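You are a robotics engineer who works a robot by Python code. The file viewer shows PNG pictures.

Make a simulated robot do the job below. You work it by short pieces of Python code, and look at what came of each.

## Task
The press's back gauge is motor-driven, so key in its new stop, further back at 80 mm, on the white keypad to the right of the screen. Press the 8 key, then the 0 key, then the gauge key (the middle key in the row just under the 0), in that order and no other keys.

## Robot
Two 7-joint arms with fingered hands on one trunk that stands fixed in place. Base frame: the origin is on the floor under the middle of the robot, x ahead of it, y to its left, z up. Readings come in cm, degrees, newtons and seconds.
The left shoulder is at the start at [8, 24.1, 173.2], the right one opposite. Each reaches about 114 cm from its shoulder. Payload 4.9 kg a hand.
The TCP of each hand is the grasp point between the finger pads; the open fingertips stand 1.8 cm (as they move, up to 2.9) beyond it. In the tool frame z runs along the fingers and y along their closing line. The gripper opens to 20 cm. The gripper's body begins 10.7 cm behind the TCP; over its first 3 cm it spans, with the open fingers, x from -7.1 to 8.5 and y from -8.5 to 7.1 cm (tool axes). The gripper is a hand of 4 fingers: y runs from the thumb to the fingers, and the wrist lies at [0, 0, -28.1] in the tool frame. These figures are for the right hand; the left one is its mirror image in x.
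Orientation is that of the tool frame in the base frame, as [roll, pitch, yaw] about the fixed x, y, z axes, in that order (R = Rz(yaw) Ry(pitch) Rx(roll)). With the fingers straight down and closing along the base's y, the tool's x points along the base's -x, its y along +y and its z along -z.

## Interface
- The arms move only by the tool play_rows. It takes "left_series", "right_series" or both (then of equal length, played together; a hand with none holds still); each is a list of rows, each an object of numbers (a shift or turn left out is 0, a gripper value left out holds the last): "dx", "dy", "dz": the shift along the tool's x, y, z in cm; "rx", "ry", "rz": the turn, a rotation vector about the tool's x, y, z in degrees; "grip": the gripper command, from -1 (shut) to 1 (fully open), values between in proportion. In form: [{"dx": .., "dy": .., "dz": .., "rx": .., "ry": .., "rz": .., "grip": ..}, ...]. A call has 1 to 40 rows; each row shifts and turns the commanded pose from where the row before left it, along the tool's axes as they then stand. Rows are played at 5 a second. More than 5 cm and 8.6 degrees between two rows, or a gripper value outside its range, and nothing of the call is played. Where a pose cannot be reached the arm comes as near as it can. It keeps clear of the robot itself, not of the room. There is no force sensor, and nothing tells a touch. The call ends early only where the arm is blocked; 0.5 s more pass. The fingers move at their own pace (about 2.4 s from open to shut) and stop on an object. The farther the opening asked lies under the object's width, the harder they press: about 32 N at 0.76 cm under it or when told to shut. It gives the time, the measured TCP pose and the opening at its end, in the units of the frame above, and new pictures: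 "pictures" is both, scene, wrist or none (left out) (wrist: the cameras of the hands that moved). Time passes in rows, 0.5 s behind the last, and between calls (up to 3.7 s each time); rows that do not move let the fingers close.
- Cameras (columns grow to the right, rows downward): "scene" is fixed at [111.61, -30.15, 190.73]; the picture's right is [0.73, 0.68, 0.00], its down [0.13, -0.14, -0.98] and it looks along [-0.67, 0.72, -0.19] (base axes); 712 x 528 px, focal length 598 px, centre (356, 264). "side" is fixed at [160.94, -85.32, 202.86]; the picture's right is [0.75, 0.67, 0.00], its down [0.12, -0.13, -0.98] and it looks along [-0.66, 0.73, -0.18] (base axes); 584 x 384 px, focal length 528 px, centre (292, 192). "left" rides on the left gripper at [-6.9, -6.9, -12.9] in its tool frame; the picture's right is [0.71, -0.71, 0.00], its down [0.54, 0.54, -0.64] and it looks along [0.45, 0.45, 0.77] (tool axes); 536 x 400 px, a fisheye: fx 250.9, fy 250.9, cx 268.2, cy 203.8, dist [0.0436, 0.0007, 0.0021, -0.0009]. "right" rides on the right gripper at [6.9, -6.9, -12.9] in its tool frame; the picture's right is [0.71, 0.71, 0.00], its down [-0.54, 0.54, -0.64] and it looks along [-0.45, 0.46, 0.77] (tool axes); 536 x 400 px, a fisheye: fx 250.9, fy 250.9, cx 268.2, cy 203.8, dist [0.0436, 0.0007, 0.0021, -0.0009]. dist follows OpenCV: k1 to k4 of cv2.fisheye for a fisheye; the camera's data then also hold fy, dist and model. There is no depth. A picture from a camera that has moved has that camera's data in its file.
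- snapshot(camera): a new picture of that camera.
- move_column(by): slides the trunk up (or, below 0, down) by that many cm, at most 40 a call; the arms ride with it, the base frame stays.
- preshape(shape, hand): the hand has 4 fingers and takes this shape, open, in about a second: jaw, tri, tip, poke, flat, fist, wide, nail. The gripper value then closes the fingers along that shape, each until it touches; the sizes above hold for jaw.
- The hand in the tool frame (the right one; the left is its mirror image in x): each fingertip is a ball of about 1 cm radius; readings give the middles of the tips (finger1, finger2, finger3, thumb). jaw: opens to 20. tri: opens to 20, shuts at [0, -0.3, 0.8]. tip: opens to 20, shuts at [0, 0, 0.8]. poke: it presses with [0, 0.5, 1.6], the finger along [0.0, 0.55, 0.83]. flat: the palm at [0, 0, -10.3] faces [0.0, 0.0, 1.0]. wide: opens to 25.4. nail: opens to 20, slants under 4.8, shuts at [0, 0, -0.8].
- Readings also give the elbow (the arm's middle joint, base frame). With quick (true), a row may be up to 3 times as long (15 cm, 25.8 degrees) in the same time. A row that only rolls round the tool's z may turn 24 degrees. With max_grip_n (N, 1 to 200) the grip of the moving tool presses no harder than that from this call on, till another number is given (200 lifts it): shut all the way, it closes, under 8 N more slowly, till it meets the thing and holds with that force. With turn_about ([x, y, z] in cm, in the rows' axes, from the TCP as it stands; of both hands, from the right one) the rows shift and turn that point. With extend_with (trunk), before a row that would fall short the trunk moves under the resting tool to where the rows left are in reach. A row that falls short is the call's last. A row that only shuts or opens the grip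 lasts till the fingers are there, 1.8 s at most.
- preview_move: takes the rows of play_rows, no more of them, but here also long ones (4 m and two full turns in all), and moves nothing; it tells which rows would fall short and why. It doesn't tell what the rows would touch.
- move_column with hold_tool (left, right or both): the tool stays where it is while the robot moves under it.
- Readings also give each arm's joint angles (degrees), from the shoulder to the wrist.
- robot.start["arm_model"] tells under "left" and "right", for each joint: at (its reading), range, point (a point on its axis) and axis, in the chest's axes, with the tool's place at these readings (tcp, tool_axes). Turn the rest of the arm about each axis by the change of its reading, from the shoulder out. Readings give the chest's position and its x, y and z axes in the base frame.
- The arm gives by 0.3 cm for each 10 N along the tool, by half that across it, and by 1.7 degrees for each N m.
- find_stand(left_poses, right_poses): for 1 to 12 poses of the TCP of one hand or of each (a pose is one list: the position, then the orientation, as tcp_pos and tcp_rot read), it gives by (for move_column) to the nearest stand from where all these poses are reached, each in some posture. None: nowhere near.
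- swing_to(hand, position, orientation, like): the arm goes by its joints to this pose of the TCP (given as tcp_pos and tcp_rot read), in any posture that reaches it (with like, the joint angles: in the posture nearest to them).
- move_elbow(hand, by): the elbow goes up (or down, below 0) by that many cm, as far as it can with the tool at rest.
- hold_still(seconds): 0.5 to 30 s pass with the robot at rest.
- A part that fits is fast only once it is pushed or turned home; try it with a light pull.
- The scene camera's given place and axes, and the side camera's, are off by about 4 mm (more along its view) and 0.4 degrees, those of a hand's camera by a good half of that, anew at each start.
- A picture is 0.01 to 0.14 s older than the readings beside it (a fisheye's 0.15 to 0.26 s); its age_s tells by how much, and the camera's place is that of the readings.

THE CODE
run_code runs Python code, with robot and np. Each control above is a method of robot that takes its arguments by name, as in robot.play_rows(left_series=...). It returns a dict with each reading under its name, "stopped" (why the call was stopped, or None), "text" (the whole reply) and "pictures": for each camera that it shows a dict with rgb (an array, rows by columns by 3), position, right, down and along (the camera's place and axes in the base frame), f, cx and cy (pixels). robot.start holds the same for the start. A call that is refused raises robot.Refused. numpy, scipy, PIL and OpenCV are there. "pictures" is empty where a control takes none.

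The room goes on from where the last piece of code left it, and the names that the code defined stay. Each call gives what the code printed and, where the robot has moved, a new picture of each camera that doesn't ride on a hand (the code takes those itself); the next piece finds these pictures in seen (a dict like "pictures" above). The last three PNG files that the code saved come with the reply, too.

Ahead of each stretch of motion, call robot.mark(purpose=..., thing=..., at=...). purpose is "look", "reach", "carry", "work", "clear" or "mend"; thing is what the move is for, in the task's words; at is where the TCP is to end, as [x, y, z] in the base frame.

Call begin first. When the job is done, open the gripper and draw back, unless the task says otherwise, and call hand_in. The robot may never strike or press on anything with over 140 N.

Request:
begin()

```text
The code runs in /workdir/runs/start0.
time: 0.0
left_tcp_pos: [32.85, 37.38, 183.81]
left_tcp_rot: [-180.0, -0.1, -180.0]
left_gripper_width: 20.0
left_shape: jaw
left_fingertips: [[-10.97, -0.02, 0.8], [0.0, 11.04, 0.84], [10.99, 0.02, 0.72], [0.01, -10.97, 0.79]]
left_joint angles: [91.5, 109.7, -37.4, 124.4, -39.3, 115.2, -35.1]
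left_elbow: [9.38, 64.95, 191.52]
right_tcp_pos: [49.53, -5.17, 186.5]
right_tcp_rot: [-179.9, -0.1, 179.9]
right_gripper_width: 19.99
right_shape: jaw
right_fingertips: [[10.92, -0.08, 0.8], [0.01, 10.91, 0.76], [-10.9, 0.03, 0.81], [0.05, -10.99, 0.78]]
right_joint angles: [31.4, 116.0, -54.8, 101.1, 125.7, -115.1, -3.8]
right_elbow: [43.24, -41.43, 194.9]
trunk travel left (down, up): [-75.0, 9.0]
chest position: [0.53, 0.3, 173.19]
chest axes: [[1.0, 0.0004, -0.0031], [-0.0004, 1.0, -0.0014], [0.0031, 0.0014, 1.0]]
at 0 s; pictures: scene, side
```

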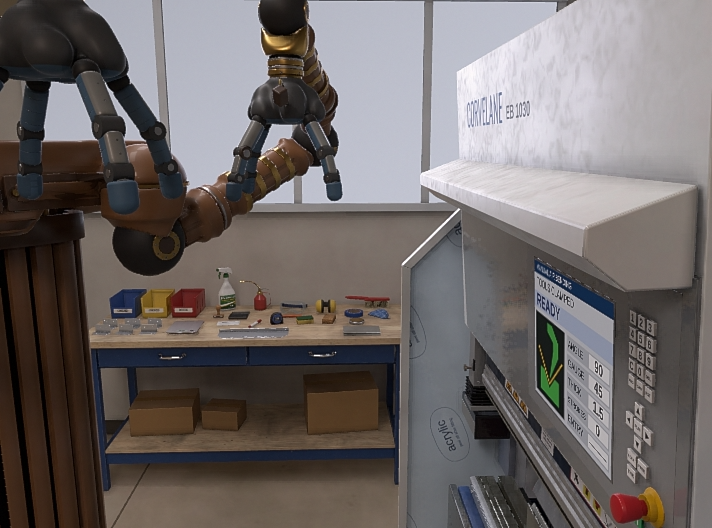

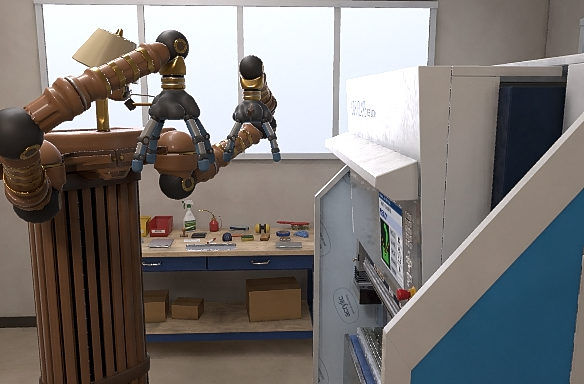

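```python
from PIL import Image
import cv2, json
print(robot.start.keys())
print(json.dumps(robot.start["arm_model"], default=str))
P={}
for c in ["scene","side","left","right"]:
    r=robot.snapshot(camera=c)
    P[c]=r["pictures"][c]
    print(c,{k:v for k,v in P[c].items() if k!='rgb'})
im=Image.fromarray(P["scene"]["rgb"]).crop((590,290,700,500)).resize((660,1260),Image.LANCZOS); im.save("a.png")
w=np.hstack([P["left"]["rgb"],P["right"]["rgb"]]); Image.fromarray(w).save("b.png")
im=Image.fromarray(P["side"]["rgb"]).crop((360,180,440,320)).resize((640,1120),Image.LANCZOS); im.save("c.png")
```

```text
dict_keys(['stopped', 'text', 'time', 'left_tcp_pos', 'left_tcp_rot', 'left_gripper_width', 'left_shape', 'left_fingertips', 'left_joint angles', 'left_elbow', 'right_tcp_pos', 'right_tcp_rot', 'right_gripper_width', 'right_shape', 'right_fingertips', 'right_joint angles', 'right_elbow', 'trunk travel left (down, up)', 'chest position', 'chest axes', 'pictures', 'arm_model'])
{"left": {"at": [91.52, 109.74, -37.38, 124.43, -39.29, 115.17, -35.13], "range": [[-107.0, 107.0], [-66.0, 124.0], [-147.0, 147.0], [2.0, 147.0], [-164.0, 164.0], [-115.0, 115.0], [-172.0, 172.0]], "point": [[7.42, 23.84, 11.1], [7.46, 23.86, 0.07], [7.11, 36.47, 4.62], [8.83, 64.86, 18.34], [17.03, 57.7, 26.88], [31.61, 36.91, 38.85], [31.64, 36.92, 31.85]], "axis": [[-0.0031, -0.0014, 1.0], [0.9996, 0.0264, 0.0032], [0.026, -0.9404, -0.339], [0.7907, 0.2268, -0.5687], [-0.5192, 0.7406, -0.4265], [0.8174, 0.5761, 0.0053], [-0.0051, -0.0019, 1.0]], "slides": [false, false, false, false, false, false, false], "tcp": [31.75, 36.96, 10.78], "tool_axes": [[-1.0, -0.0008, -0.0051], [-0.0008, 1.0, 0.0019], [0.0051, 0.0019, -1.0]]}, "right": {"at": [31.4, 115.96, -54.77, 101.11, 125.66, -115.09, -3.78],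 "range": [[-107.0, 107.0], [-66.0, 124.0], [-147.0, 147.0], [2.0, 147.0], [-164.0, 164.0], [-115.0, 115.0], [-172.0, 172.0]], "point": [[7.42, -24.35, 11.04], [7.46, -24.33, 0.0], [17.73, -30.63, 5.9], [42.58, -41.88, 21.81], [46.61, -31.2, 29.64], [48.21, -5.85, 41.6], [48.25, -5.84, 34.6]], "axis": [[0.0031, 0.0014, -1.0], [-0.521, -0.8535, -0.0028], [0.766, -0.4691, 0.4395], [-0.608, -0.307, 0.7321], [0.057, 0.9029, 0.426], [0.9978, -0.0654, 0.0051], [0.0052, 0.0019, -1.0]], "slides": [false, false, false, false, false, false, false], "tcp": [48.36, -5.8, 13.53], "tool_axes": [[-1.0, -0.0004, -0.0052], [-0.0005, 1.0, 0.0019], [0.0052, 0.0019, -1.0]]}}
scene {'position': array([111.61, -30.15, 190.73]), 'right': array([0.7328, 0.6804, 0.    ]), 'down': array([ 0.1315, -0.1416, -0.9812]), 'along': array([-0.6676,  0.719 , -0.1932]), 'f': 598.3, 'cx': 356.0, 'cy': 264.0, 'age_s': 0.048}
side {'position': array([160.94, -85.32, 202.86]), 'right': array([0.7452, 0.6668, 0.    ]), 'down': array([ 0.1189, -0.1328, -0.984 ]), 'along': array([-0.6562,  0.7333, -0.1782]), 'f': 527.5, 'cx': 292.0, 'cy': 192.0, 'age_s': 0.026}
left {'position': array([ 39.81,  30.71, 196.6 ]), 'right': array([-7.058e-01, -7.084e-01,  7.000e-04]), 'down': array([-0.5423,  0.541 ,  0.6427]), 'along': array([-0.4558,  0.4533, -0.766 ]), 'f': 250.9, 'cx': 268.2, 'cy': 203.8, 'fy': 250.9, 'dist': array([ 0.0436,  0.0007,  0.0021, -0.0009]), 'model': 'fisheye', 'age_s': 0.195}
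right {'position': array([ 42.61, -12.36, 199.47]), 'right': array([-0.7068,  0.7074, -0.0015]), 'down': array([0.5422, 0.5431, 0.6411]), 'along': array([ 0.4543,  0.4523, -0.7674]), 'f': 250.9, 'cx': 268.2, 'cy': 203.8, 'fy': 250.9, 'dist': array([ 0.0436,  0.0007,  0.0021, -0.0009]), 'model': 'fisheye', 'age_s': 0.224}
at 0 s; pictures: a.png, b.png, c.png
```

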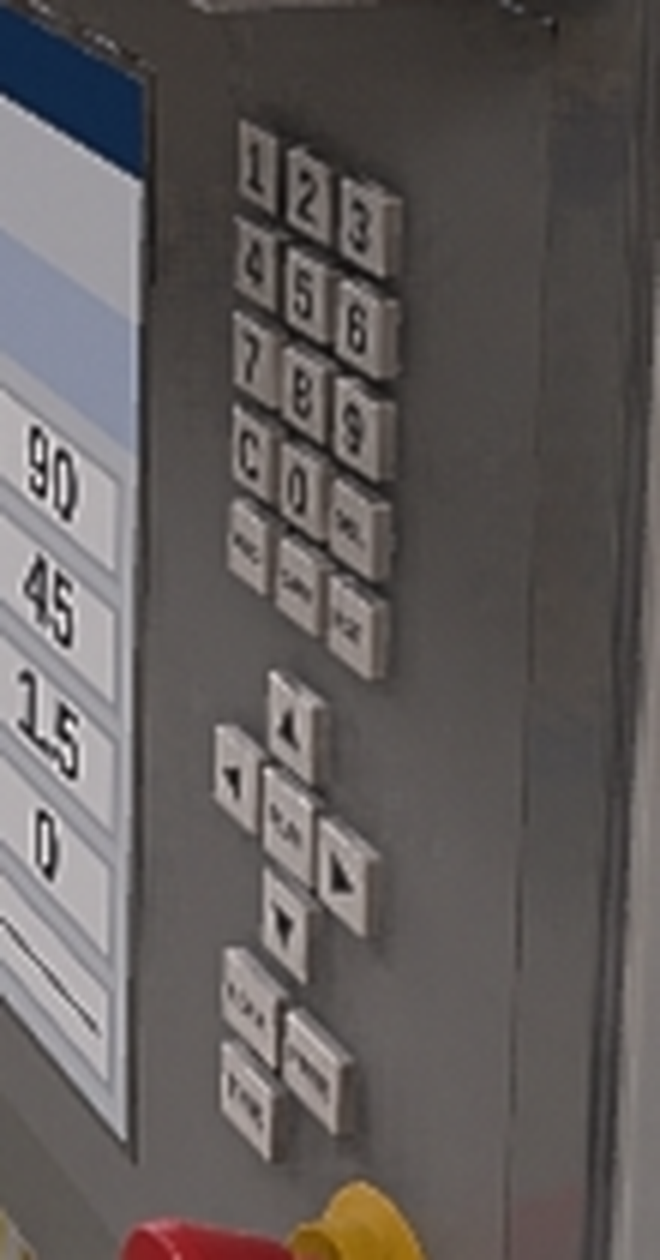

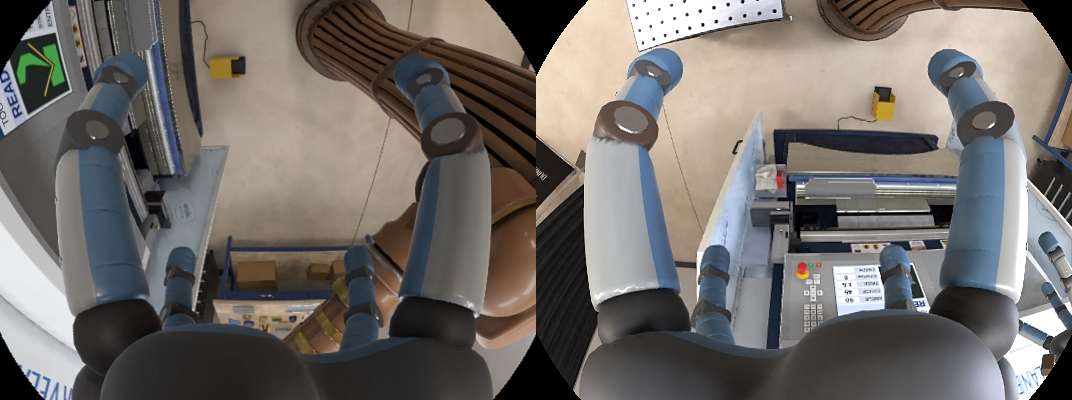

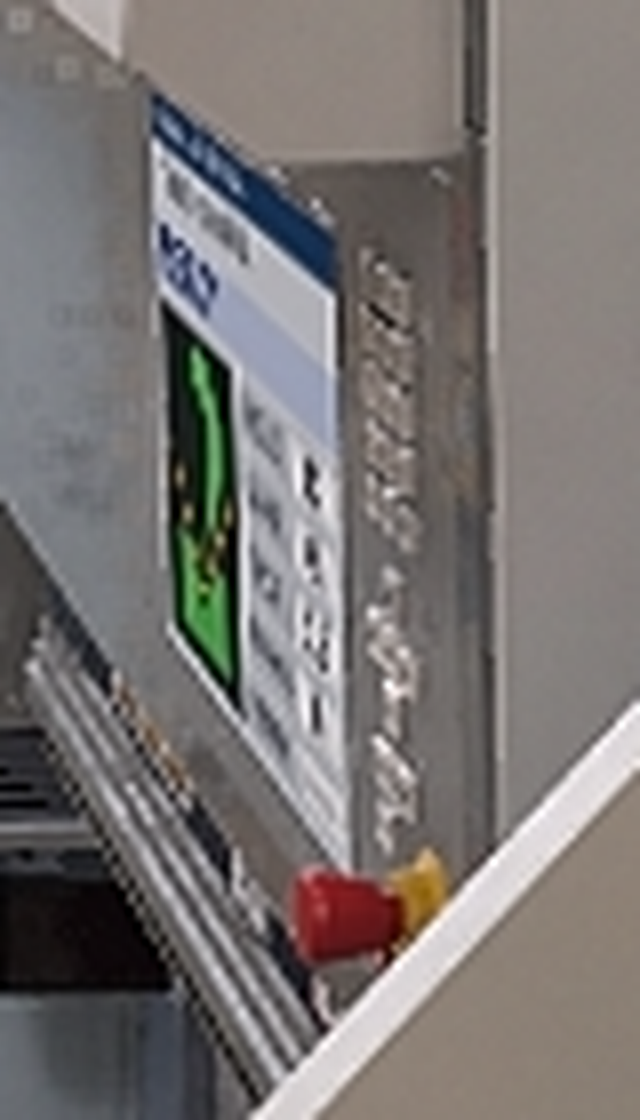

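```python
def crop(p,box,s,name,grid=None):
    im=Image.fromarray(p["rgb"]).crop(box).resize(((box[2]-box[0])*s,(box[3]-box[1])*s),Image.BICUBIC)
    im.save(name)
crop(P["right"],(240,240,400,350),7,"a.png")
crop(P["scene"],(510,240,712,528),4,"b.png")
crop(P["left"],(0,0,120,160),6,"c.png")
```

```text
at 0 s; pictures: a.png, b.png, c.png
```

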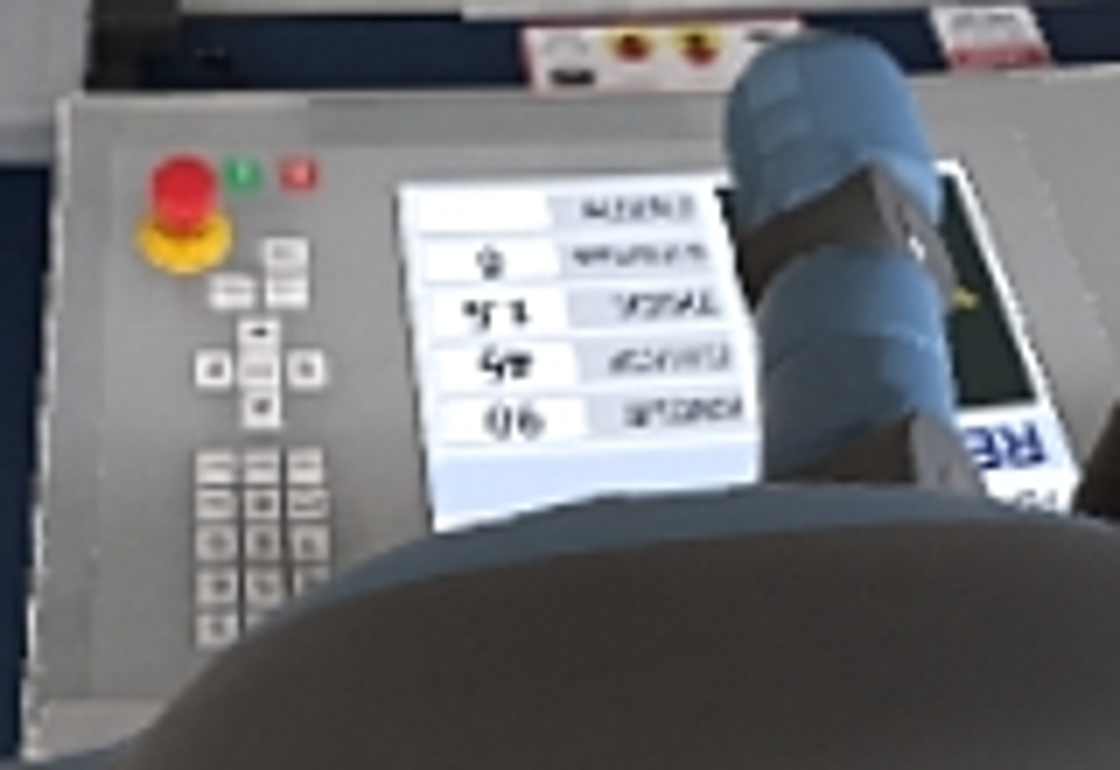

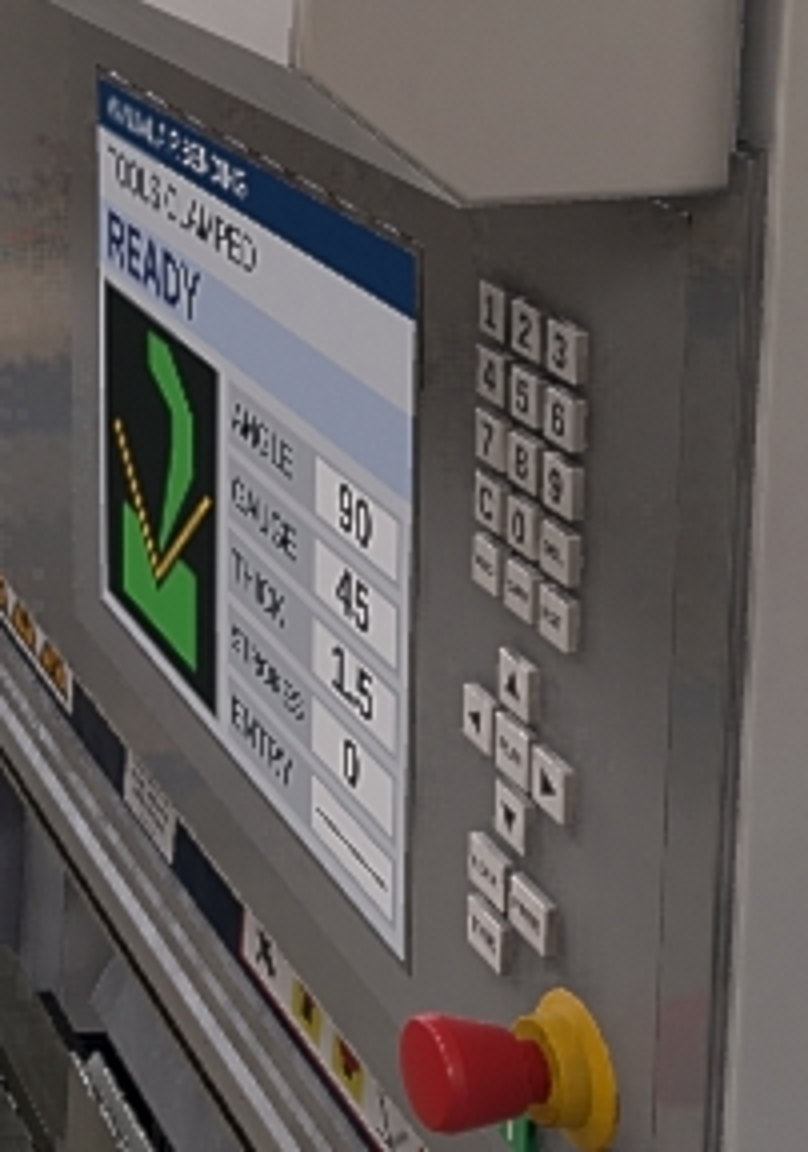

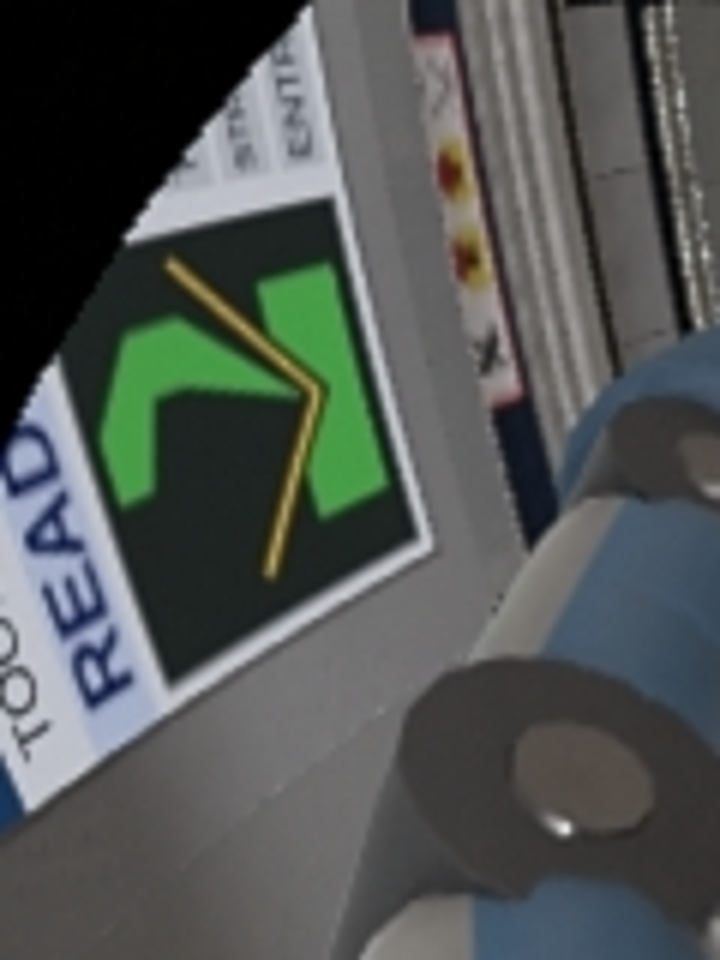

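```python
from scipy.spatial.transform import Rotation as Rot
from scipy.optimize import least_squares
np.set_printoptions(precision=3,suppress=True,linewidth=160)
def ray(p,u,v):
    if p.get('model')=='fisheye':
        x=(u-p['cx'])/p['f']; y=(v-p['cy'])/p['fy']; td=np.hypot(x,y); k=p['dist']; t=td
        for _ in range(20):
            t=td/(1+k[0]*t**2+k[1]*t**4+k[2]*t**6+k[3]*t**8)
        d=np.array([np.sin(t)*x/td,np.sin(t)*y/td,np.cos(t)])
    else:
        d=np.array([(u-p['cx'])/p['f'],(v-p['cy'])/p['f'],1.])
    w=d[0]*p['right']+d[1]*p['down']+d[2]*p['along']
    return np.array(p['position']),w/np.linalg.norm(w)
def proj(p,X):
    d=np.asarray(X,float)-p['position']; c=np.stack([d@p['right'],d@p['down'],d@p['along']],-1)
    if p.get('model')=='fisheye':
        r=np.hypot(c[...,0],c[...,1]); t=np.arctan2(r,c[...,2]); k=p['dist']
        td=t*(1+k[0]*t**2+k[1]*t**4+k[2]*t**6+k[3]*t**8)
        return np.stack([p['cx']+p['f']*td*c[...,0]/r,p['cy']+p['fy']*td*c[...,1]/r],-1)
    return np.stack([p['cx']+p['f']*c[...,0]/c[...,2],p['cy']+p['f']*c[...,1]/c[...,2]],-1)
def tri(rays):
    A=np.zeros((3,3));b=np.zeros(3)
    for o,d in rays:
        M=np.eye(3)-np.outer(d,d);A+=M;b+=M@o
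    X=np.linalg.solve(A,b)
    return X,[round(float(np.linalg.norm(np.cross(X-o,d))),2) for o,d in rays]
S={'1':(256,167),'2':(305,195),'3':(358,228),'4':(254,262),'5':(303,295),'6':(355,326),'7':(251,357),'8':(300,392),'9':(352,428),'C':(249,452),'0':(297,490),'DEL':(350,528),'ANG':(246,545),'GAU':(296,585),'THK':(347,625),'up':(289,725),'left':(233,777),'RUN':(286,824),'right':(341,878),'down':(284,924)}
S={k:(590+u/6,290+v/6) for k,(u,v) in S.items()}
Rr={'GAU':(262,467),'0':(263,502),'8':(264,543),'5':(265,585),'3':(216,629),'6':(216,586),'9':(216,543),'DEL':(216,503),'THK':(216,467),'7':(309,543),'C':(307,502),'ANG':(305,465),'up':(260,408),'RUN':(260,369),'down':(259,332),'left':(305,368),'right':(214,369)}
Rr={k:(240+u/7,240+v/7) for k,(u,v) in Rr.items()}
K={}
for k in Rr:
    K[k],e=tri([ray(P['scene'],*S[k]),ray(P['right'],*Rr[k])]);print(k,K[k],e)
sc=lambda u,v:ray(P['scene'],510+u/4,240+v/4)
rc=lambda u,v:ray(P['right'],240+u/7,240+v/7)
lc=lambda u,v:ray(P['left'],u/6,v/6)
sd=lambda u,v:ray(P['side'],360+u/8,180+v/8)
print('screen BR',tri([sc(404,962),rc(399,185)]))
print('screen BL',tri([sc(102,600),rc(957,160),lc(434,548),sd(168,628)]))
print('screen BL',tri([sc(102,600),rc(957,160)]))
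print('estop',tri([sc(422,1074),rc(184,183),sd(310,915)]))
print('screen TL',tri([sc(99,75),sd(150,92)]),tri([sc(99,127),lc(27,812)]))
```

```text
GAU [ 91.241  40.168 163.294] [0.06, 0.06]
0 [ 91.108  40.049 165.179] [0.0, 0.0]
8 [ 91.025  39.962 167.186] [0.02, 0.02]
5 [ 90.949  39.879 169.168] [0.06, 0.06]
3 [ 92.272  38.271 171.196] [0.12, 0.12]
6 [ 92.343  38.362 169.246] [0.06, 0.06]
9 [ 92.424  38.463 167.215] [0.02, 0.02]
DEL [ 92.525  38.58  165.23 ] [0.0, 0.0]
THK [ 92.625  38.686 163.334] [0.04, 0.04]
7 [ 89.665  41.321 167.214] [0.02, 0.02]
C [ 89.757  41.403 165.214] [0.01, 0.01]
ANG [ 89.852  41.47  163.297] [0.01, 0.01]
up [ 91.318  40.223 160.322] [0.02, 0.02]
RUN [ 91.391  40.367 158.198] [0.04, 0.04]
down [ 91.506  40.481 156.079] [0.03, 0.03]
left [ 89.9    41.802 158.191] [0.04, 0.04]
right [ 92.893  38.875 158.16 ] [0.02, 0.02]
screen BR (array([ 87.016,  46.358, 146.894]), [0.04, 0.04])
screen BL (array([ 65.495,  68.057, 146.778]), [0.06, 0.25, 0.12, 0.16])
screen BL (array([ 65.517,  67.77 , 146.791]), [0.11, 0.11])
estop (array([ 91.498,  35.568, 149.88 ]), [0.23, 0.06, 0.21])
screen TL (array([ 63.539,  68.539, 170.757]), [0.24, 0.24]) (array([ 64.327,  67.286, 168.984]), [0.06, 0.06])
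at 0 s; pictures: none, as the robot has not moved
```

```python
crop(P["scene"],(400,140,712,320),4,"a.png")
crop(P["side"],(310,110,450,320),6,"b.png")
crop(P["right"],(0,0,536,400),2,"c.png")
```

```text
at 0 s; pictures: a.png, b.png, c.png
```

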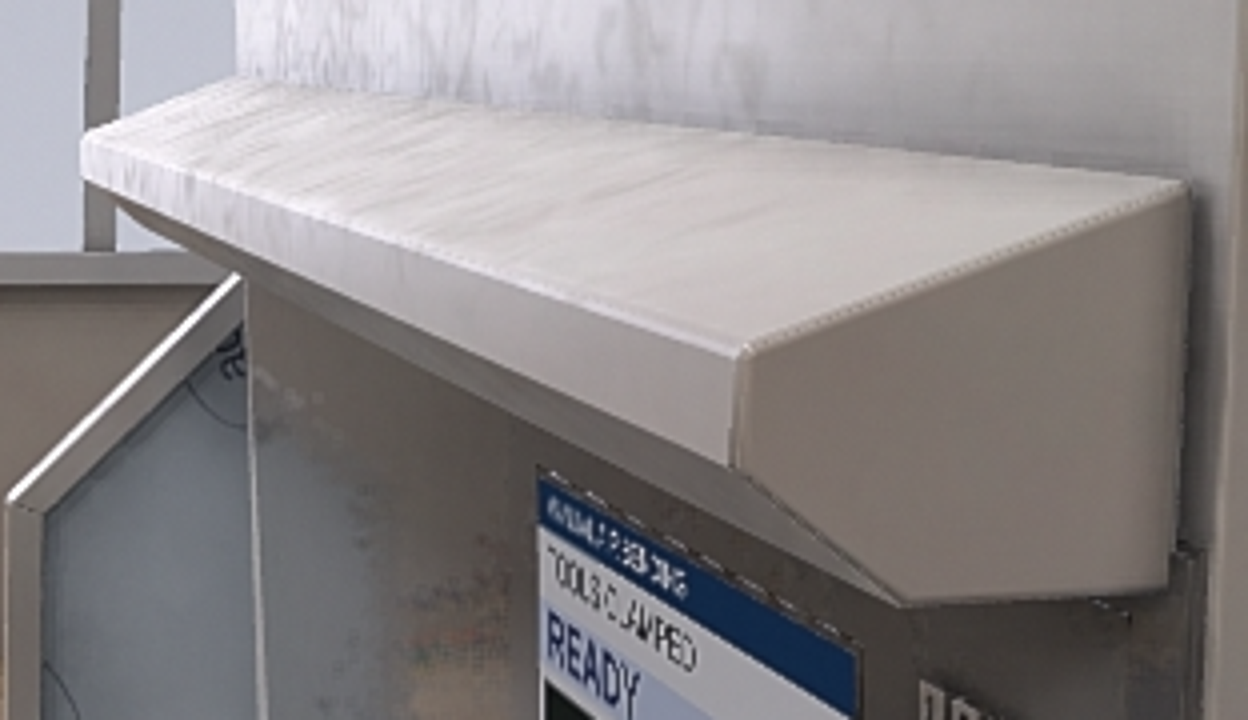

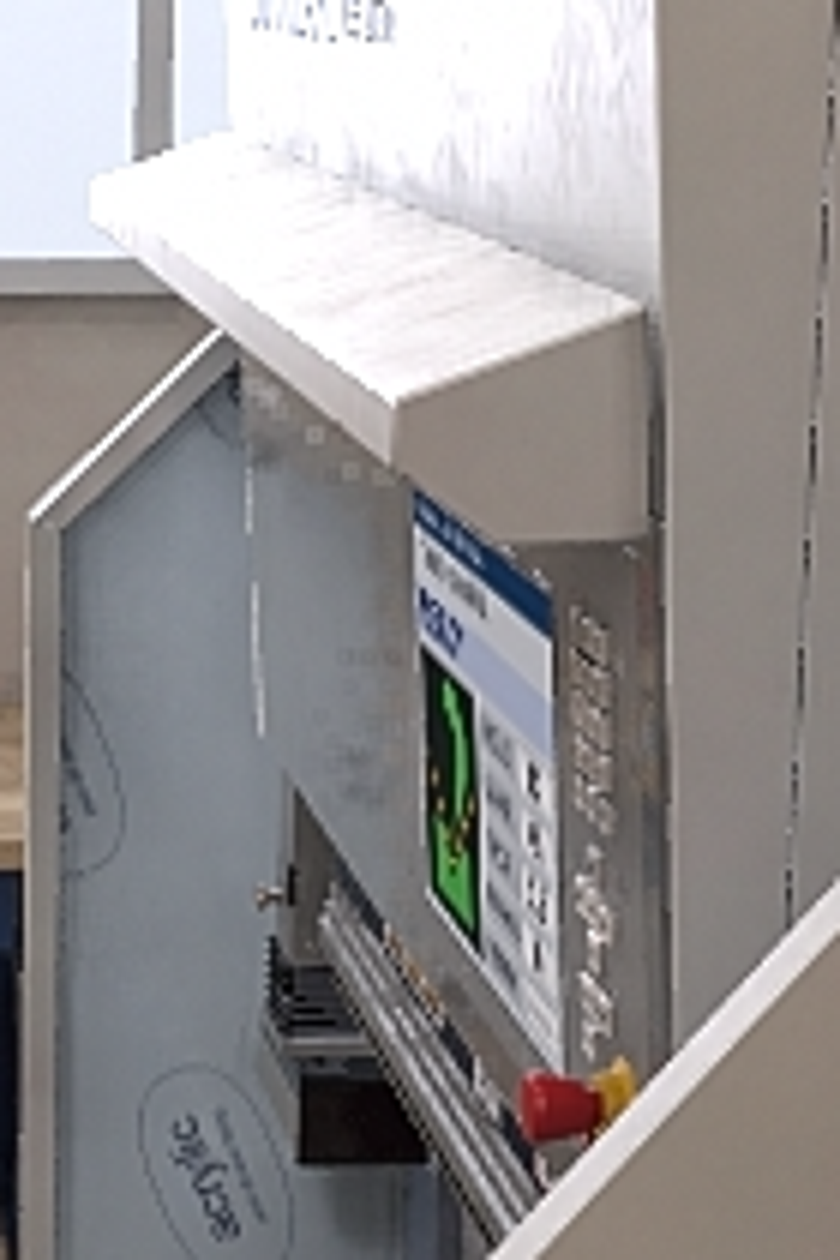

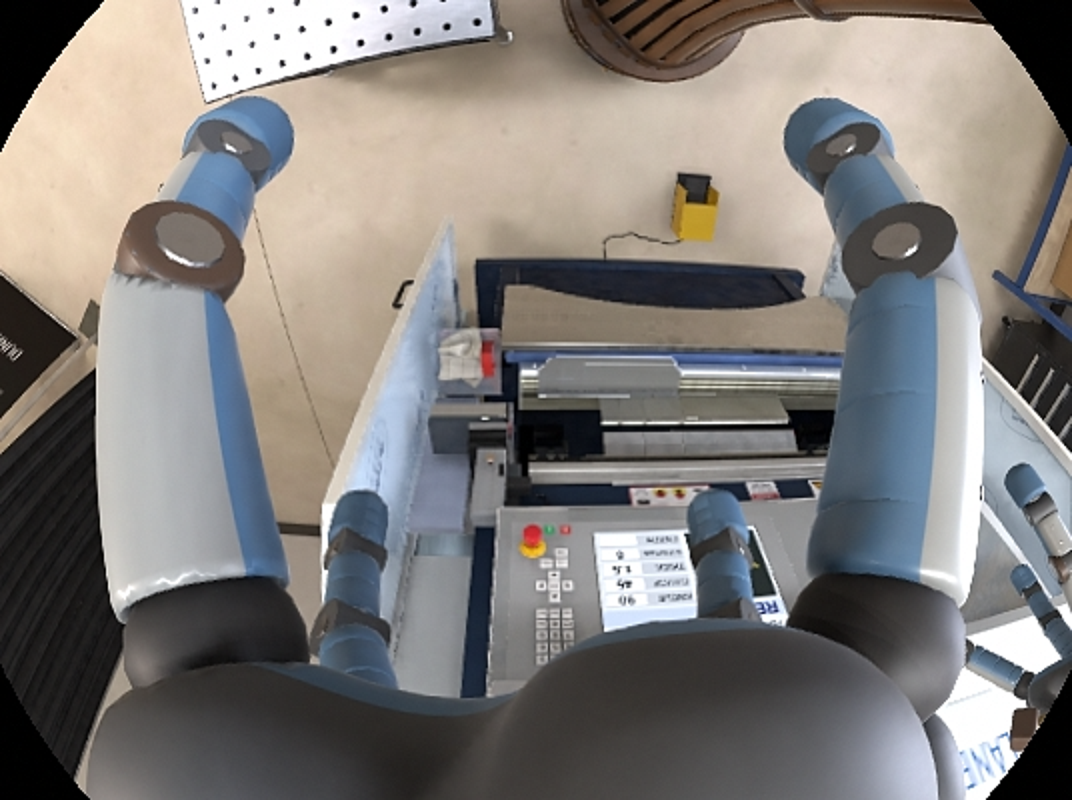

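```python
pts=np.array(list(K.values())); c0=pts.mean(0); U,s_,Vt=np.linalg.svd(pts-c0); n=Vt[2]*np.sign(Vt[2][0]); print('normal',n,s_)
nh=np.array([1,1,0])/2**.5; rh=np.array([1,-1,0])/2**.5; zh=np.array([0,0,1.])
O=K['0'].copy()
def pc(X): X=np.asarray(X)-O; return np.stack([X@rh,X@nh,X@zh],-1)
s2=lambda u,v:ray(P['scene'],400+u/4,140+v/4)
d2=lambda u,v:ray(P['side'],310+u/6,110+v/6)
r2=lambda u,v:ray(P['right'],u/2,v/2)
for nm,a,b in [('front top',(745,350),(397,403)),('front low',(735,466),(392,465)),('bottom front',(900,604),(508,540)),('wall top',(1190,183),(645,310)),('wall low',(1168,587),(645,537))]:
    X,e=tri([s2(*a),d2(*b)]);print(nm,pc(X),e)
def hit(o,d,ax,val):
    t=(val-(o-O)@ax)/(d@ax); return pc(o+t*d)
print('panel corner BR in right cam',hit(*rc(60,97),nh,1.8),' top',hit(*rc(22,757),nh,0.0), hit(*rc(25,700),nh,0.0))
for rr in (7,8,9):
    print(rr,[hit(*s2(*a),rh,rr) for a in [(745,350),(735,466),(900,604),(1190,183),(1168,587)]])
print('estop',pc([91.498,35.568,149.88]))
# side guard: corner seen in side cam (384,330) and right cam
X,e=tri([ray(P['side'],385,329),r2(325,505)]);print('guard corner',X,pc(X),e)
X,e=tri([ray(P['scene'],402,264),ray(P['side'],315,196)]);print('left guard corner',X,pc(X),e)
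```

```text
normal [0.711 0.7   0.063] [18.007  6.089  0.123]
front top [  7.522 -10.733  17.721] [0.11, 0.11]
front low [  7.872 -10.933  15.033] [0.01, 0.01]
bottom front [ 5.312 -5.234 11.079] [0.15, 0.15]
wall top [ 8.04  -0.476 21.7  ] [0.16, 0.16]
wall low [ 8.204 -0.065 11.943] [0.07, 0.07]
panel corner BR in right cam [ 10.168   1.8   -24.293]  top [ 9.826 -0.    11.753] [9.833 0.    9.271]
7 [array([  7.   , -10.526,  17.761]), array([  7.   , -10.558,  14.883]), array([ 7.   , -6.109, 11.345]), array([ 7.   ,  0.121, 21.787]), array([ 7.   ,  0.692, 11.722])]
8 [array([  8.   , -10.956,  17.898]), array([  8.   , -10.989,  15.069]), array([ 8.   , -6.617, 11.594]), array([ 8.   , -0.496, 21.853]), array([ 8.   ,  0.065, 11.964])]
9 [array([  9.   , -11.387,  18.034]), array([  9.   , -11.419,  15.256]), array([ 9.   , -7.125, 11.842]), array([ 9.   , -1.113, 21.919]), array([ 9.   , -0.562, 12.206])]
estop [  3.444  -2.893 -15.299]
guard corner [105.856   5.418 154.381] [ 34.916 -14.059 -10.798] [0.26, 0.26]
left guard corner [-22.436 138.924 148.279] [-150.203  -10.373  -16.9  ] [0.1, 0.1]
at 0 s; pictures: none, as the robot has not moved
```

```python
robot.mark(purpose="reach",thing="8 key",at=[float(x) for x in (K['8']-nh*8).round(1)])
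r=robot.preshape(shape="poke",hand="right")
print(r['text'])
P2={c:robot.snapshot(camera=c)['pictures'][c] for c in ['right']}
crop(P2["right"],(0,0,536,400),2,"c.png")
```

```text
time: 1.6
left_tcp_pos: [32.84, 37.35, 183.82]
left_tcp_rot: [-179.9, -0.1, 179.9]
left_gripper_width: 20.0
left_shape: jaw
left_fingertips: [[-10.97, -0.02, 0.8], [0.0, 11.04, 0.84], [10.99, 0.02, 0.72], [0.01, -10.97, 0.79]]
left_joint angles: [91.5, 109.8, -37.4, 124.4, -39.2, 115.2, -35.1]
left_elbow: [9.38, 64.95, 191.52]
right_tcp_pos: [49.5, -5.2, 186.55]
right_tcp_rot: [-179.9, -0.1, 179.9]
right_gripper_width: 0.0
right_shape: poke
right_fingertips: [[3.28, 0.0, -3.54], [-0.01, 3.38, -3.45], [-3.29, 0.04, -3.68], [0.01, 0.64, 0.46]]
right_joint angles: [31.4, 116.0, -54.8, 101.0, 125.7, -115.2, -3.8]
right_elbow: [43.18, -41.67, 194.85]
trunk travel left (down, up): [-75.0, 9.0]
chest position: [0.53, 0.3, 173.19]
chest axes: [[1.0, 0.0, -0.0031], [0.0, 1.0, -0.0014], [0.0031, 0.0014, 1.0]]
at 2 s; pictures: scene, side, c.png
```

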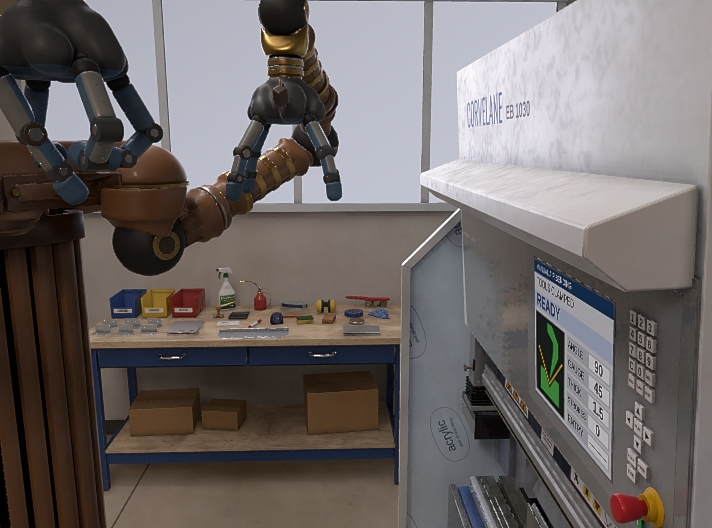

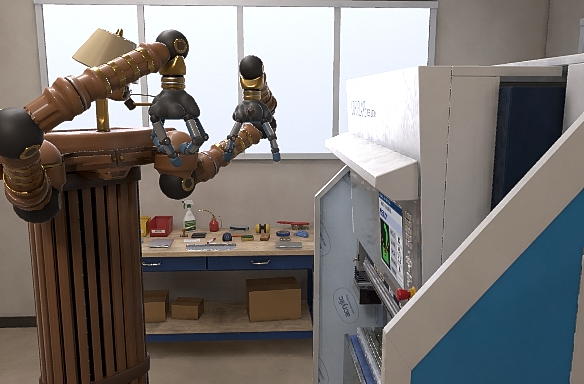

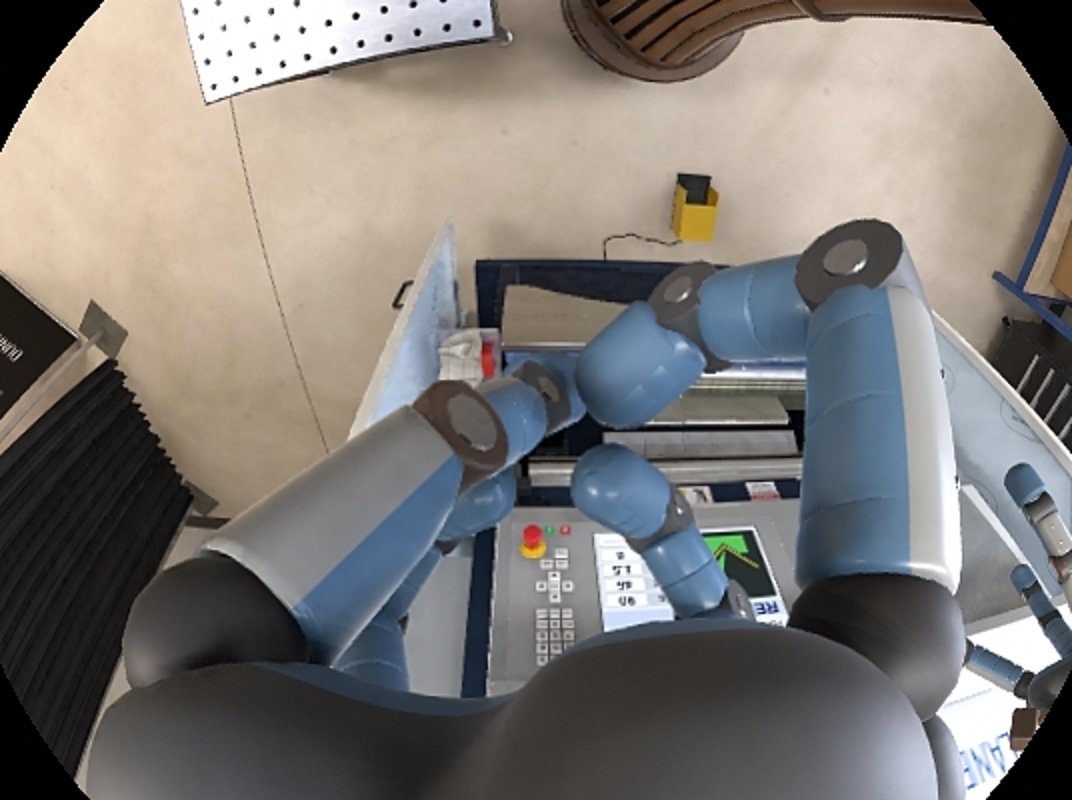

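```python
r=robot.snapshot(camera='right'); print(r['text']); print(r.keys())
P2['right']=r['pictures']['right']
r_=robot.snapshot(camera='scene'); P2['scene']=r_['pictures']['scene']
crop(P2["scene"],(0,100,180,220),7,"a.png")
crop(P2["right"],(200,130,380,290),6,"c.png")
```

```text
taken
dict_keys(['stopped', 'text', 'taken', 'pictures'])
at 2 s; pictures: a.png, c.png
```

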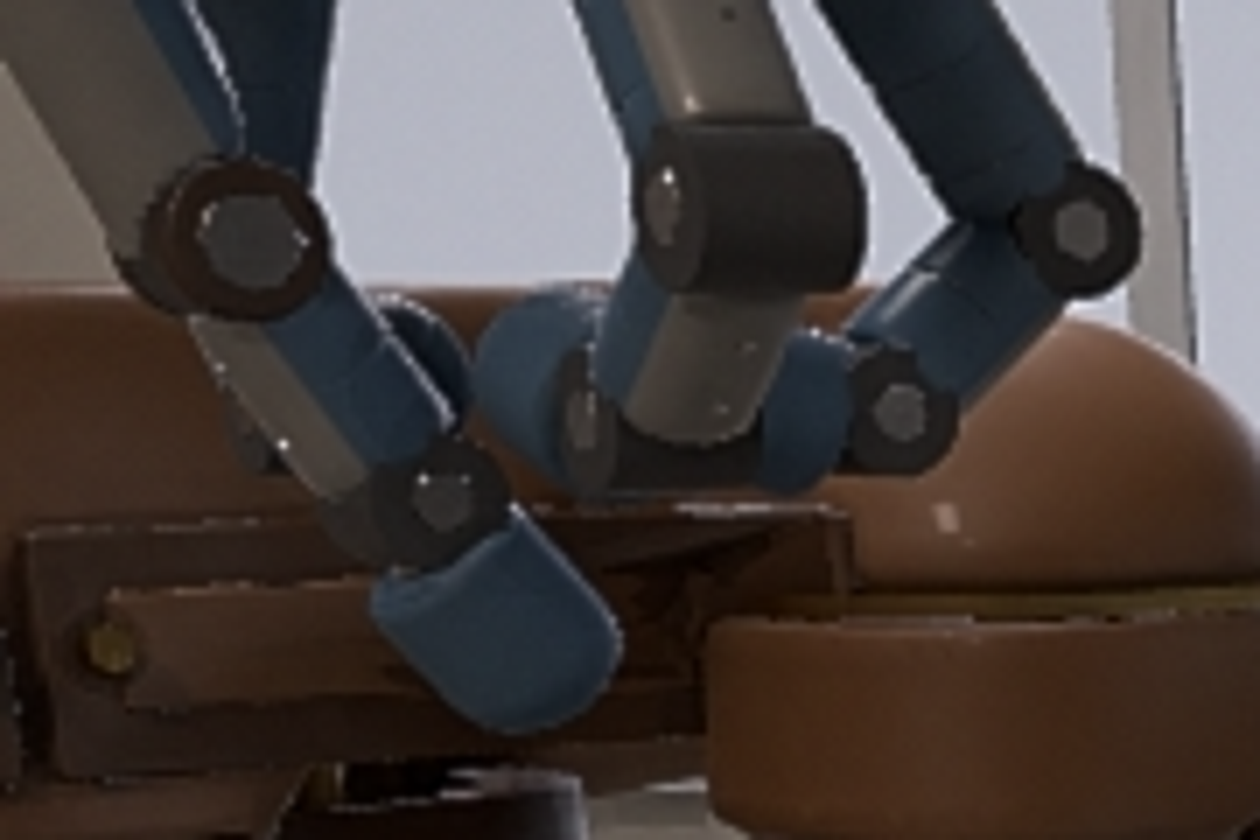

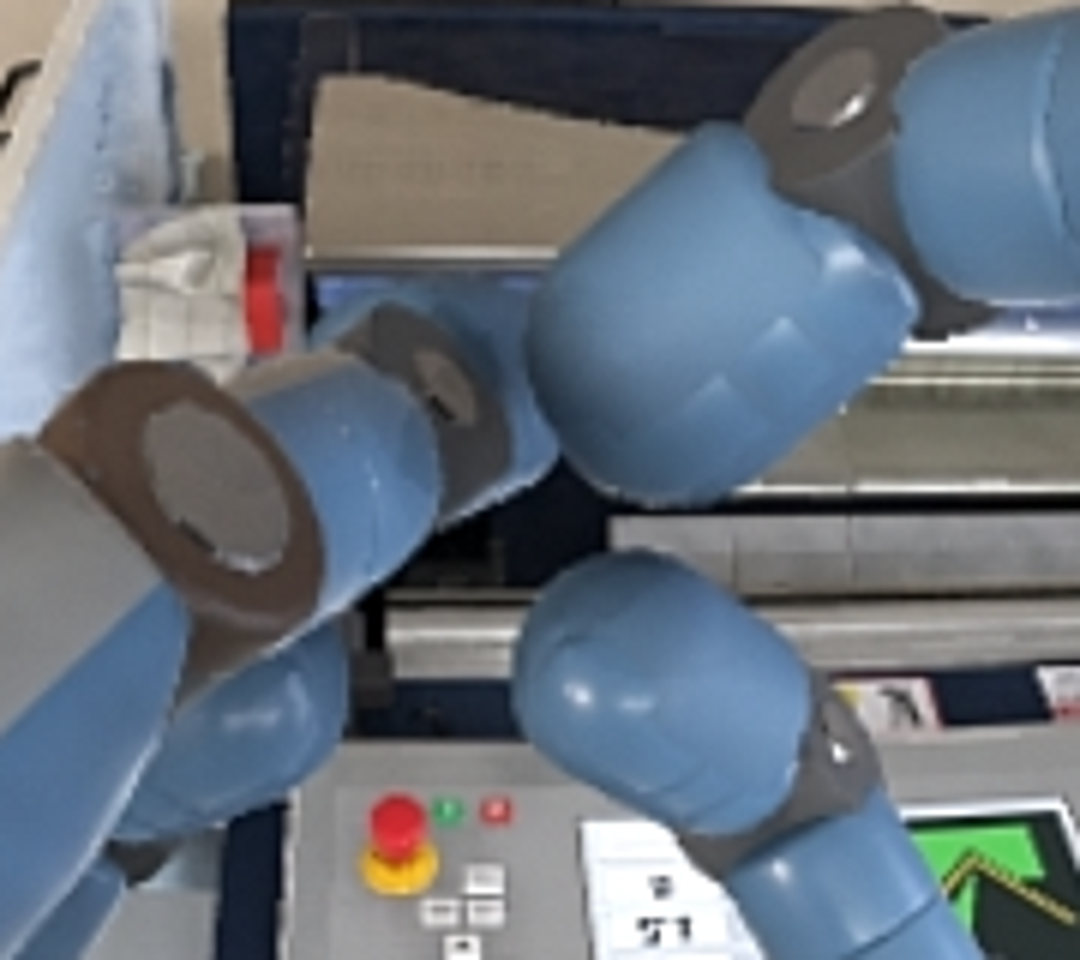

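```python
def Rof(rpy): return Rot.from_euler('xyz',rpy,degrees=True).as_matrix()
def rpy(R): return Rot.from_matrix(R).as_euler('xyz',degrees=True)
N=np.array([1,1,0])/2**.5*np.cos(np.radians(3.5))+zh*np.sin(np.radians(3.5)); UP=np.cross(rh,N)
def orient(phi,tilt):
    # phi: direction of the tool's y on the panel (0 right, 90 up, 180 left, 270 down)
    y=np.cos(np.radians(phi))*rh+np.sin(np.radians(phi))*UP
    R=np.stack([np.cross(y,N),y,N],1)
    return R@Rot.from_euler('x',tilt,degrees=True).as_matrix()
f_t=np.array([0,.55,.83])
def rows_from(p0,R0,poses):
    rows=[];p=np.array(p0,float);R=R0
    for q,Q in poses:
        d=R.T@(q-p); rv=Rot.from_matrix(R.T@Q).as_rotvec(degrees=True)
        rows.append(dict(dx=float(d[0]),dy=float(d[1]),dz=float(d[2]),rx=float(rv[0]),ry=float(rv[1]),rz=float(rv[2])))
        p=np.array(q,float);R=Q
    return rows
def line(p0,R0,p1,R1,n,ease=True):
    rv=Rot.from_matrix(R0.T@R1).as_rotvec(); out=[]
    for i in range(1,n+1):
        s=i/n
        if ease: s=0.5*s+0.5*(0.5-0.5*np.cos(np.pi*s))
        out.append((p0+(p1-p0)*s,R0@Rot.from_rotvec(rv*s).as_matrix()))
    return out
p0=np.array([49.51,-5.19,186.53]);R0=Rof([-179.9,-0.1,179.9])
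tip=np.array([0,0.64,0.46])
for phi in (135,180,225,270):
    R=orient(phi,15); 
    p1=K['8']-N*11-R@tip; p2=K['8']-N*0.7-R@tip; p3=K['GAU']-N*0.7-R@tip
    poses=line(p0,R0,p1,R,30)+[(p2,R),(p3,R)]
    print(phi,'finger.N',np.degrees(np.arccos(R@f_t@N/np.linalg.norm(f_t))),'turn',np.degrees(np.linalg.norm(Rot.from_matrix(R0.T@R).as_rotvec())),rpy(R),p2)
    print(robot.preview_move(right_series=rows_from(p0,R0,poses))['text'])
```

```text
135 finger.N 18.53046966713315 turn 83.54576603121316 [100.056  44.893 131.507] [ 90.366  38.803 166.754]
every row is in reach
right fingertips at the last pose, as now bent (base frame): [[85.8, 38.6, 161.1], [86.4, 39.0, 165.7], [88.9, 35.0, 165.7], [90.5, 39.5, 163.3]]
180 finger.N 18.53046966713315 turn 96.93254188999019 [15.  86.5 45. ] [ 90.454  38.684 167.106]
every row is in reach
right fingertips at the last pose, as now bent (base frame): [[87.5, 37.1, 159.8], [85.7, 39.8, 163.2], [87.1, 36.7, 166.4], [90.5, 39.5, 163.4]]
225 finger.N 18.53046966713315 turn 122.70947621350307 [-70.056  44.893 -41.507] [ 90.335  38.772 167.459]
every row is in reach
right fingertips at the last pose, as now bent (base frame): [[89.2, 35.3, 160.4], [86.6, 39.2, 160.6], [85.6, 38.4, 165.1], [90.5, 39.5, 163.4]]
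270 finger.N 18.530469667133172 turn 154.26141302948878 [-71.5   0.  -45. ] [ 90.079  39.015 167.605]
every row is in reach
right fingertips at the last pose, as now bent (base frame): [[90.0, 34.3, 162.6], [88.5, 37.4, 159.5], [85.3, 38.9, 162.6], [90.5, 39.5, 163.4]]
at 2 s; pictures: scene, side
```

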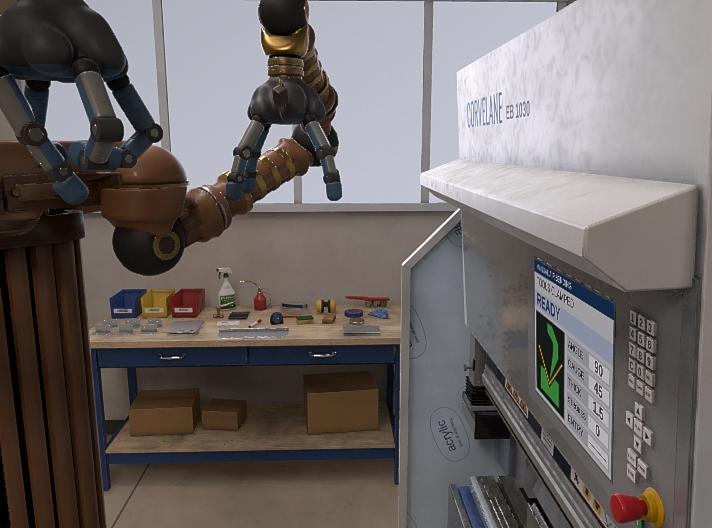

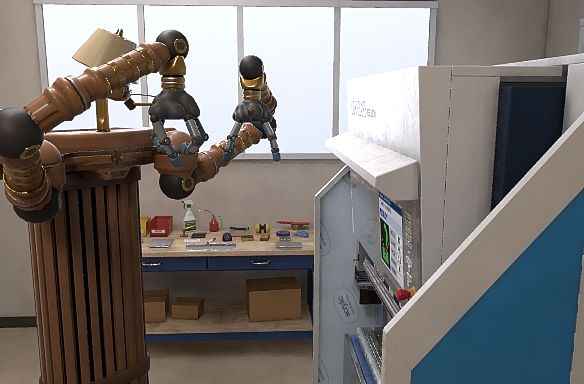

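```python
from PIL import ImageDraw
pr=P2['right']
camt=R0.T@(pr['position']-p0); Ct=R0.T@np.stack([pr['right'],pr['down'],pr['along']],1); print(camt,Ct)
def vcam(p,R):
    c=dict(pr); c['position']=p+R@camt; A=R@Ct; c['right'],c['down'],c['along']=A.T; return c
entry=hit(*sc(352,850),nh,1.45); gauge=hit(*sc(352,600),nh,1.05); print(entry,gauge)
def wc(q): return O+q[0]*rh+q[1]*nh+q[2]*zh
# rough hand model (spheres)
sph=[]
def chain(pts,r):
    for a,b in zip(pts[:-1],pts[1:]):
        for s in np.linspace(0,1,6): sph.append((np.array(a)*(1-s)+np.array(b)*s,r))
for u in ([1,0],[-1,0],[0,1]):
    chain([[u[0]*a,u[1]*a,z] for a,z in [(5.5,-13),(9.1,-6.5),(5.6,-3.4),(3.3,-3.6)]],1.3)
chain([[0,-5.5,-13],[0,-4.6,-5.8],[0,-1.4,-1.9]],1.3)
for a in np.arange(0,360,20):
    for z in (-12.5,-15): sph.append((np.array([6*np.cos(np.radians(a)),6*np.sin(np.radians(a)),z]),2.0))
sph.append((np.array([6.9,-6.9,-13.9]),2.5))
SP=np.array([s[0] for s in sph]);SR=np.array([s[1] for s in sph])
hood=np.array([[0,11.6],[-6.6,11.5],[-11,15],[-11,17.9],[0,21.8]])
def clear(p,R):
    q=pc(p+SP@R.T); dm=1e9
    for a,b in zip(hood[:-1],hood[1:]):
        t=np.clip(((q[:,1:]-a)@(b-a))/((b-a)@(b-a)),0,1); dm=min(dm,(np.linalg.norm(q[:,1:]-(a+t[:,None]*(b-a)),axis=1)-SR).min())
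    de=(np.linalg.norm(q-np.array([3.44,-1.9,-15.3]),axis=1)-SR-2).min()
    return round(dm,1),round(de,1)
def scene_clear(p,R,X):
    o=P['scene']['position'];d=(X-o)/np.linalg.norm(X-o)
    return round((np.linalg.norm(np.cross(p+SP@R.T-o,d),axis=1)-SR).min(),1)
ims=[]
for phi in (135,180,225,270):
    R=orient(phi,15)
    print(phi,'8',clear(K['8']-N*0.7-R@tip,R),'GAU',clear(K['GAU']-N*0.7-R@tip,R),'scene sees entry',[scene_clear(K['0']-N*b-R@tip,R,wc(entry)) for b in (1,3,5)],'gauge',[scene_clear(K['0']-N*b-R@tip,R,wc(gauge)) for b in (1,3,5)])
    im=Image.fromarray(pr['rgb']).copy(); dr=ImageDraw.Draw(im)
    for b,col in ((11,'lime'),(3,'red')):
        c=vcam(K['8']-N*b-R@tip,R)
        for k in K:
            u,v=proj(c,K[k]); dr.ellipse((u-2,v-2,u+2,v+2),fill=col if k not in('8','0','GAU') else 'yellow',outline=col)
        for nm,X in (('E',wc(entry)),('G',wc(gauge))):
            u,v=proj(c,X); dr.text((u,v),nm,fill=col)
    ims.append(np.array(im))
Image.fromarray(np.vstack([np.hstack(ims[:2]),np.hstack(ims[2:])])).save('a.png')
```

```text
[  6.88   -7.035 -12.916] [[ 0.709 -0.541 -0.453]
 [ 0.705  0.543  0.455]
 [-0.    -0.642  0.767]]
[-11.391   1.45  -16.387] [-12.101   1.05   -7.409]
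135 8 (np.float64(1.5), np.float64(12.3)) GAU (np.float64(5.4), np.float64(8.7)) scene sees entry [np.float64(4.0), np.float64(4.7), np.float64(5.6)] gauge [np.float64(-0.9), np.float64(-0.7), np.float64(1.0)]
180 8 (np.float64(0.4), np.float64(7.1)) GAU (np.float64(3.7), np.float64(4.5)) scene sees entry [np.float64(1.6), np.float64(2.6), np.float64(3.7)] gauge [np.float64(-0.5), np.float64(-0.1), np.float64(1.0)]
225 8 (np.float64(3.3), np.float64(7.9)) GAU (np.float64(7.0), np.float64(4.6)) scene sees entry [np.float64(-1.1), np.float64(0.4), np.float64(1.9)] gauge [np.float64(-0.8), np.float64(0.9), np.float64(1.7)]
270 8 (np.float64(5.5), np.float64(5.0)) GAU (np.float64(9.3), np.float64(2.0)) scene sees entry [np.float64(-0.7), np.float64(0.8), np.float64(2.3)] gauge [np.float64(-0.2), np.float64(-0.7), np.float64(0.6)]
at 2 s; pictures: a.png
```

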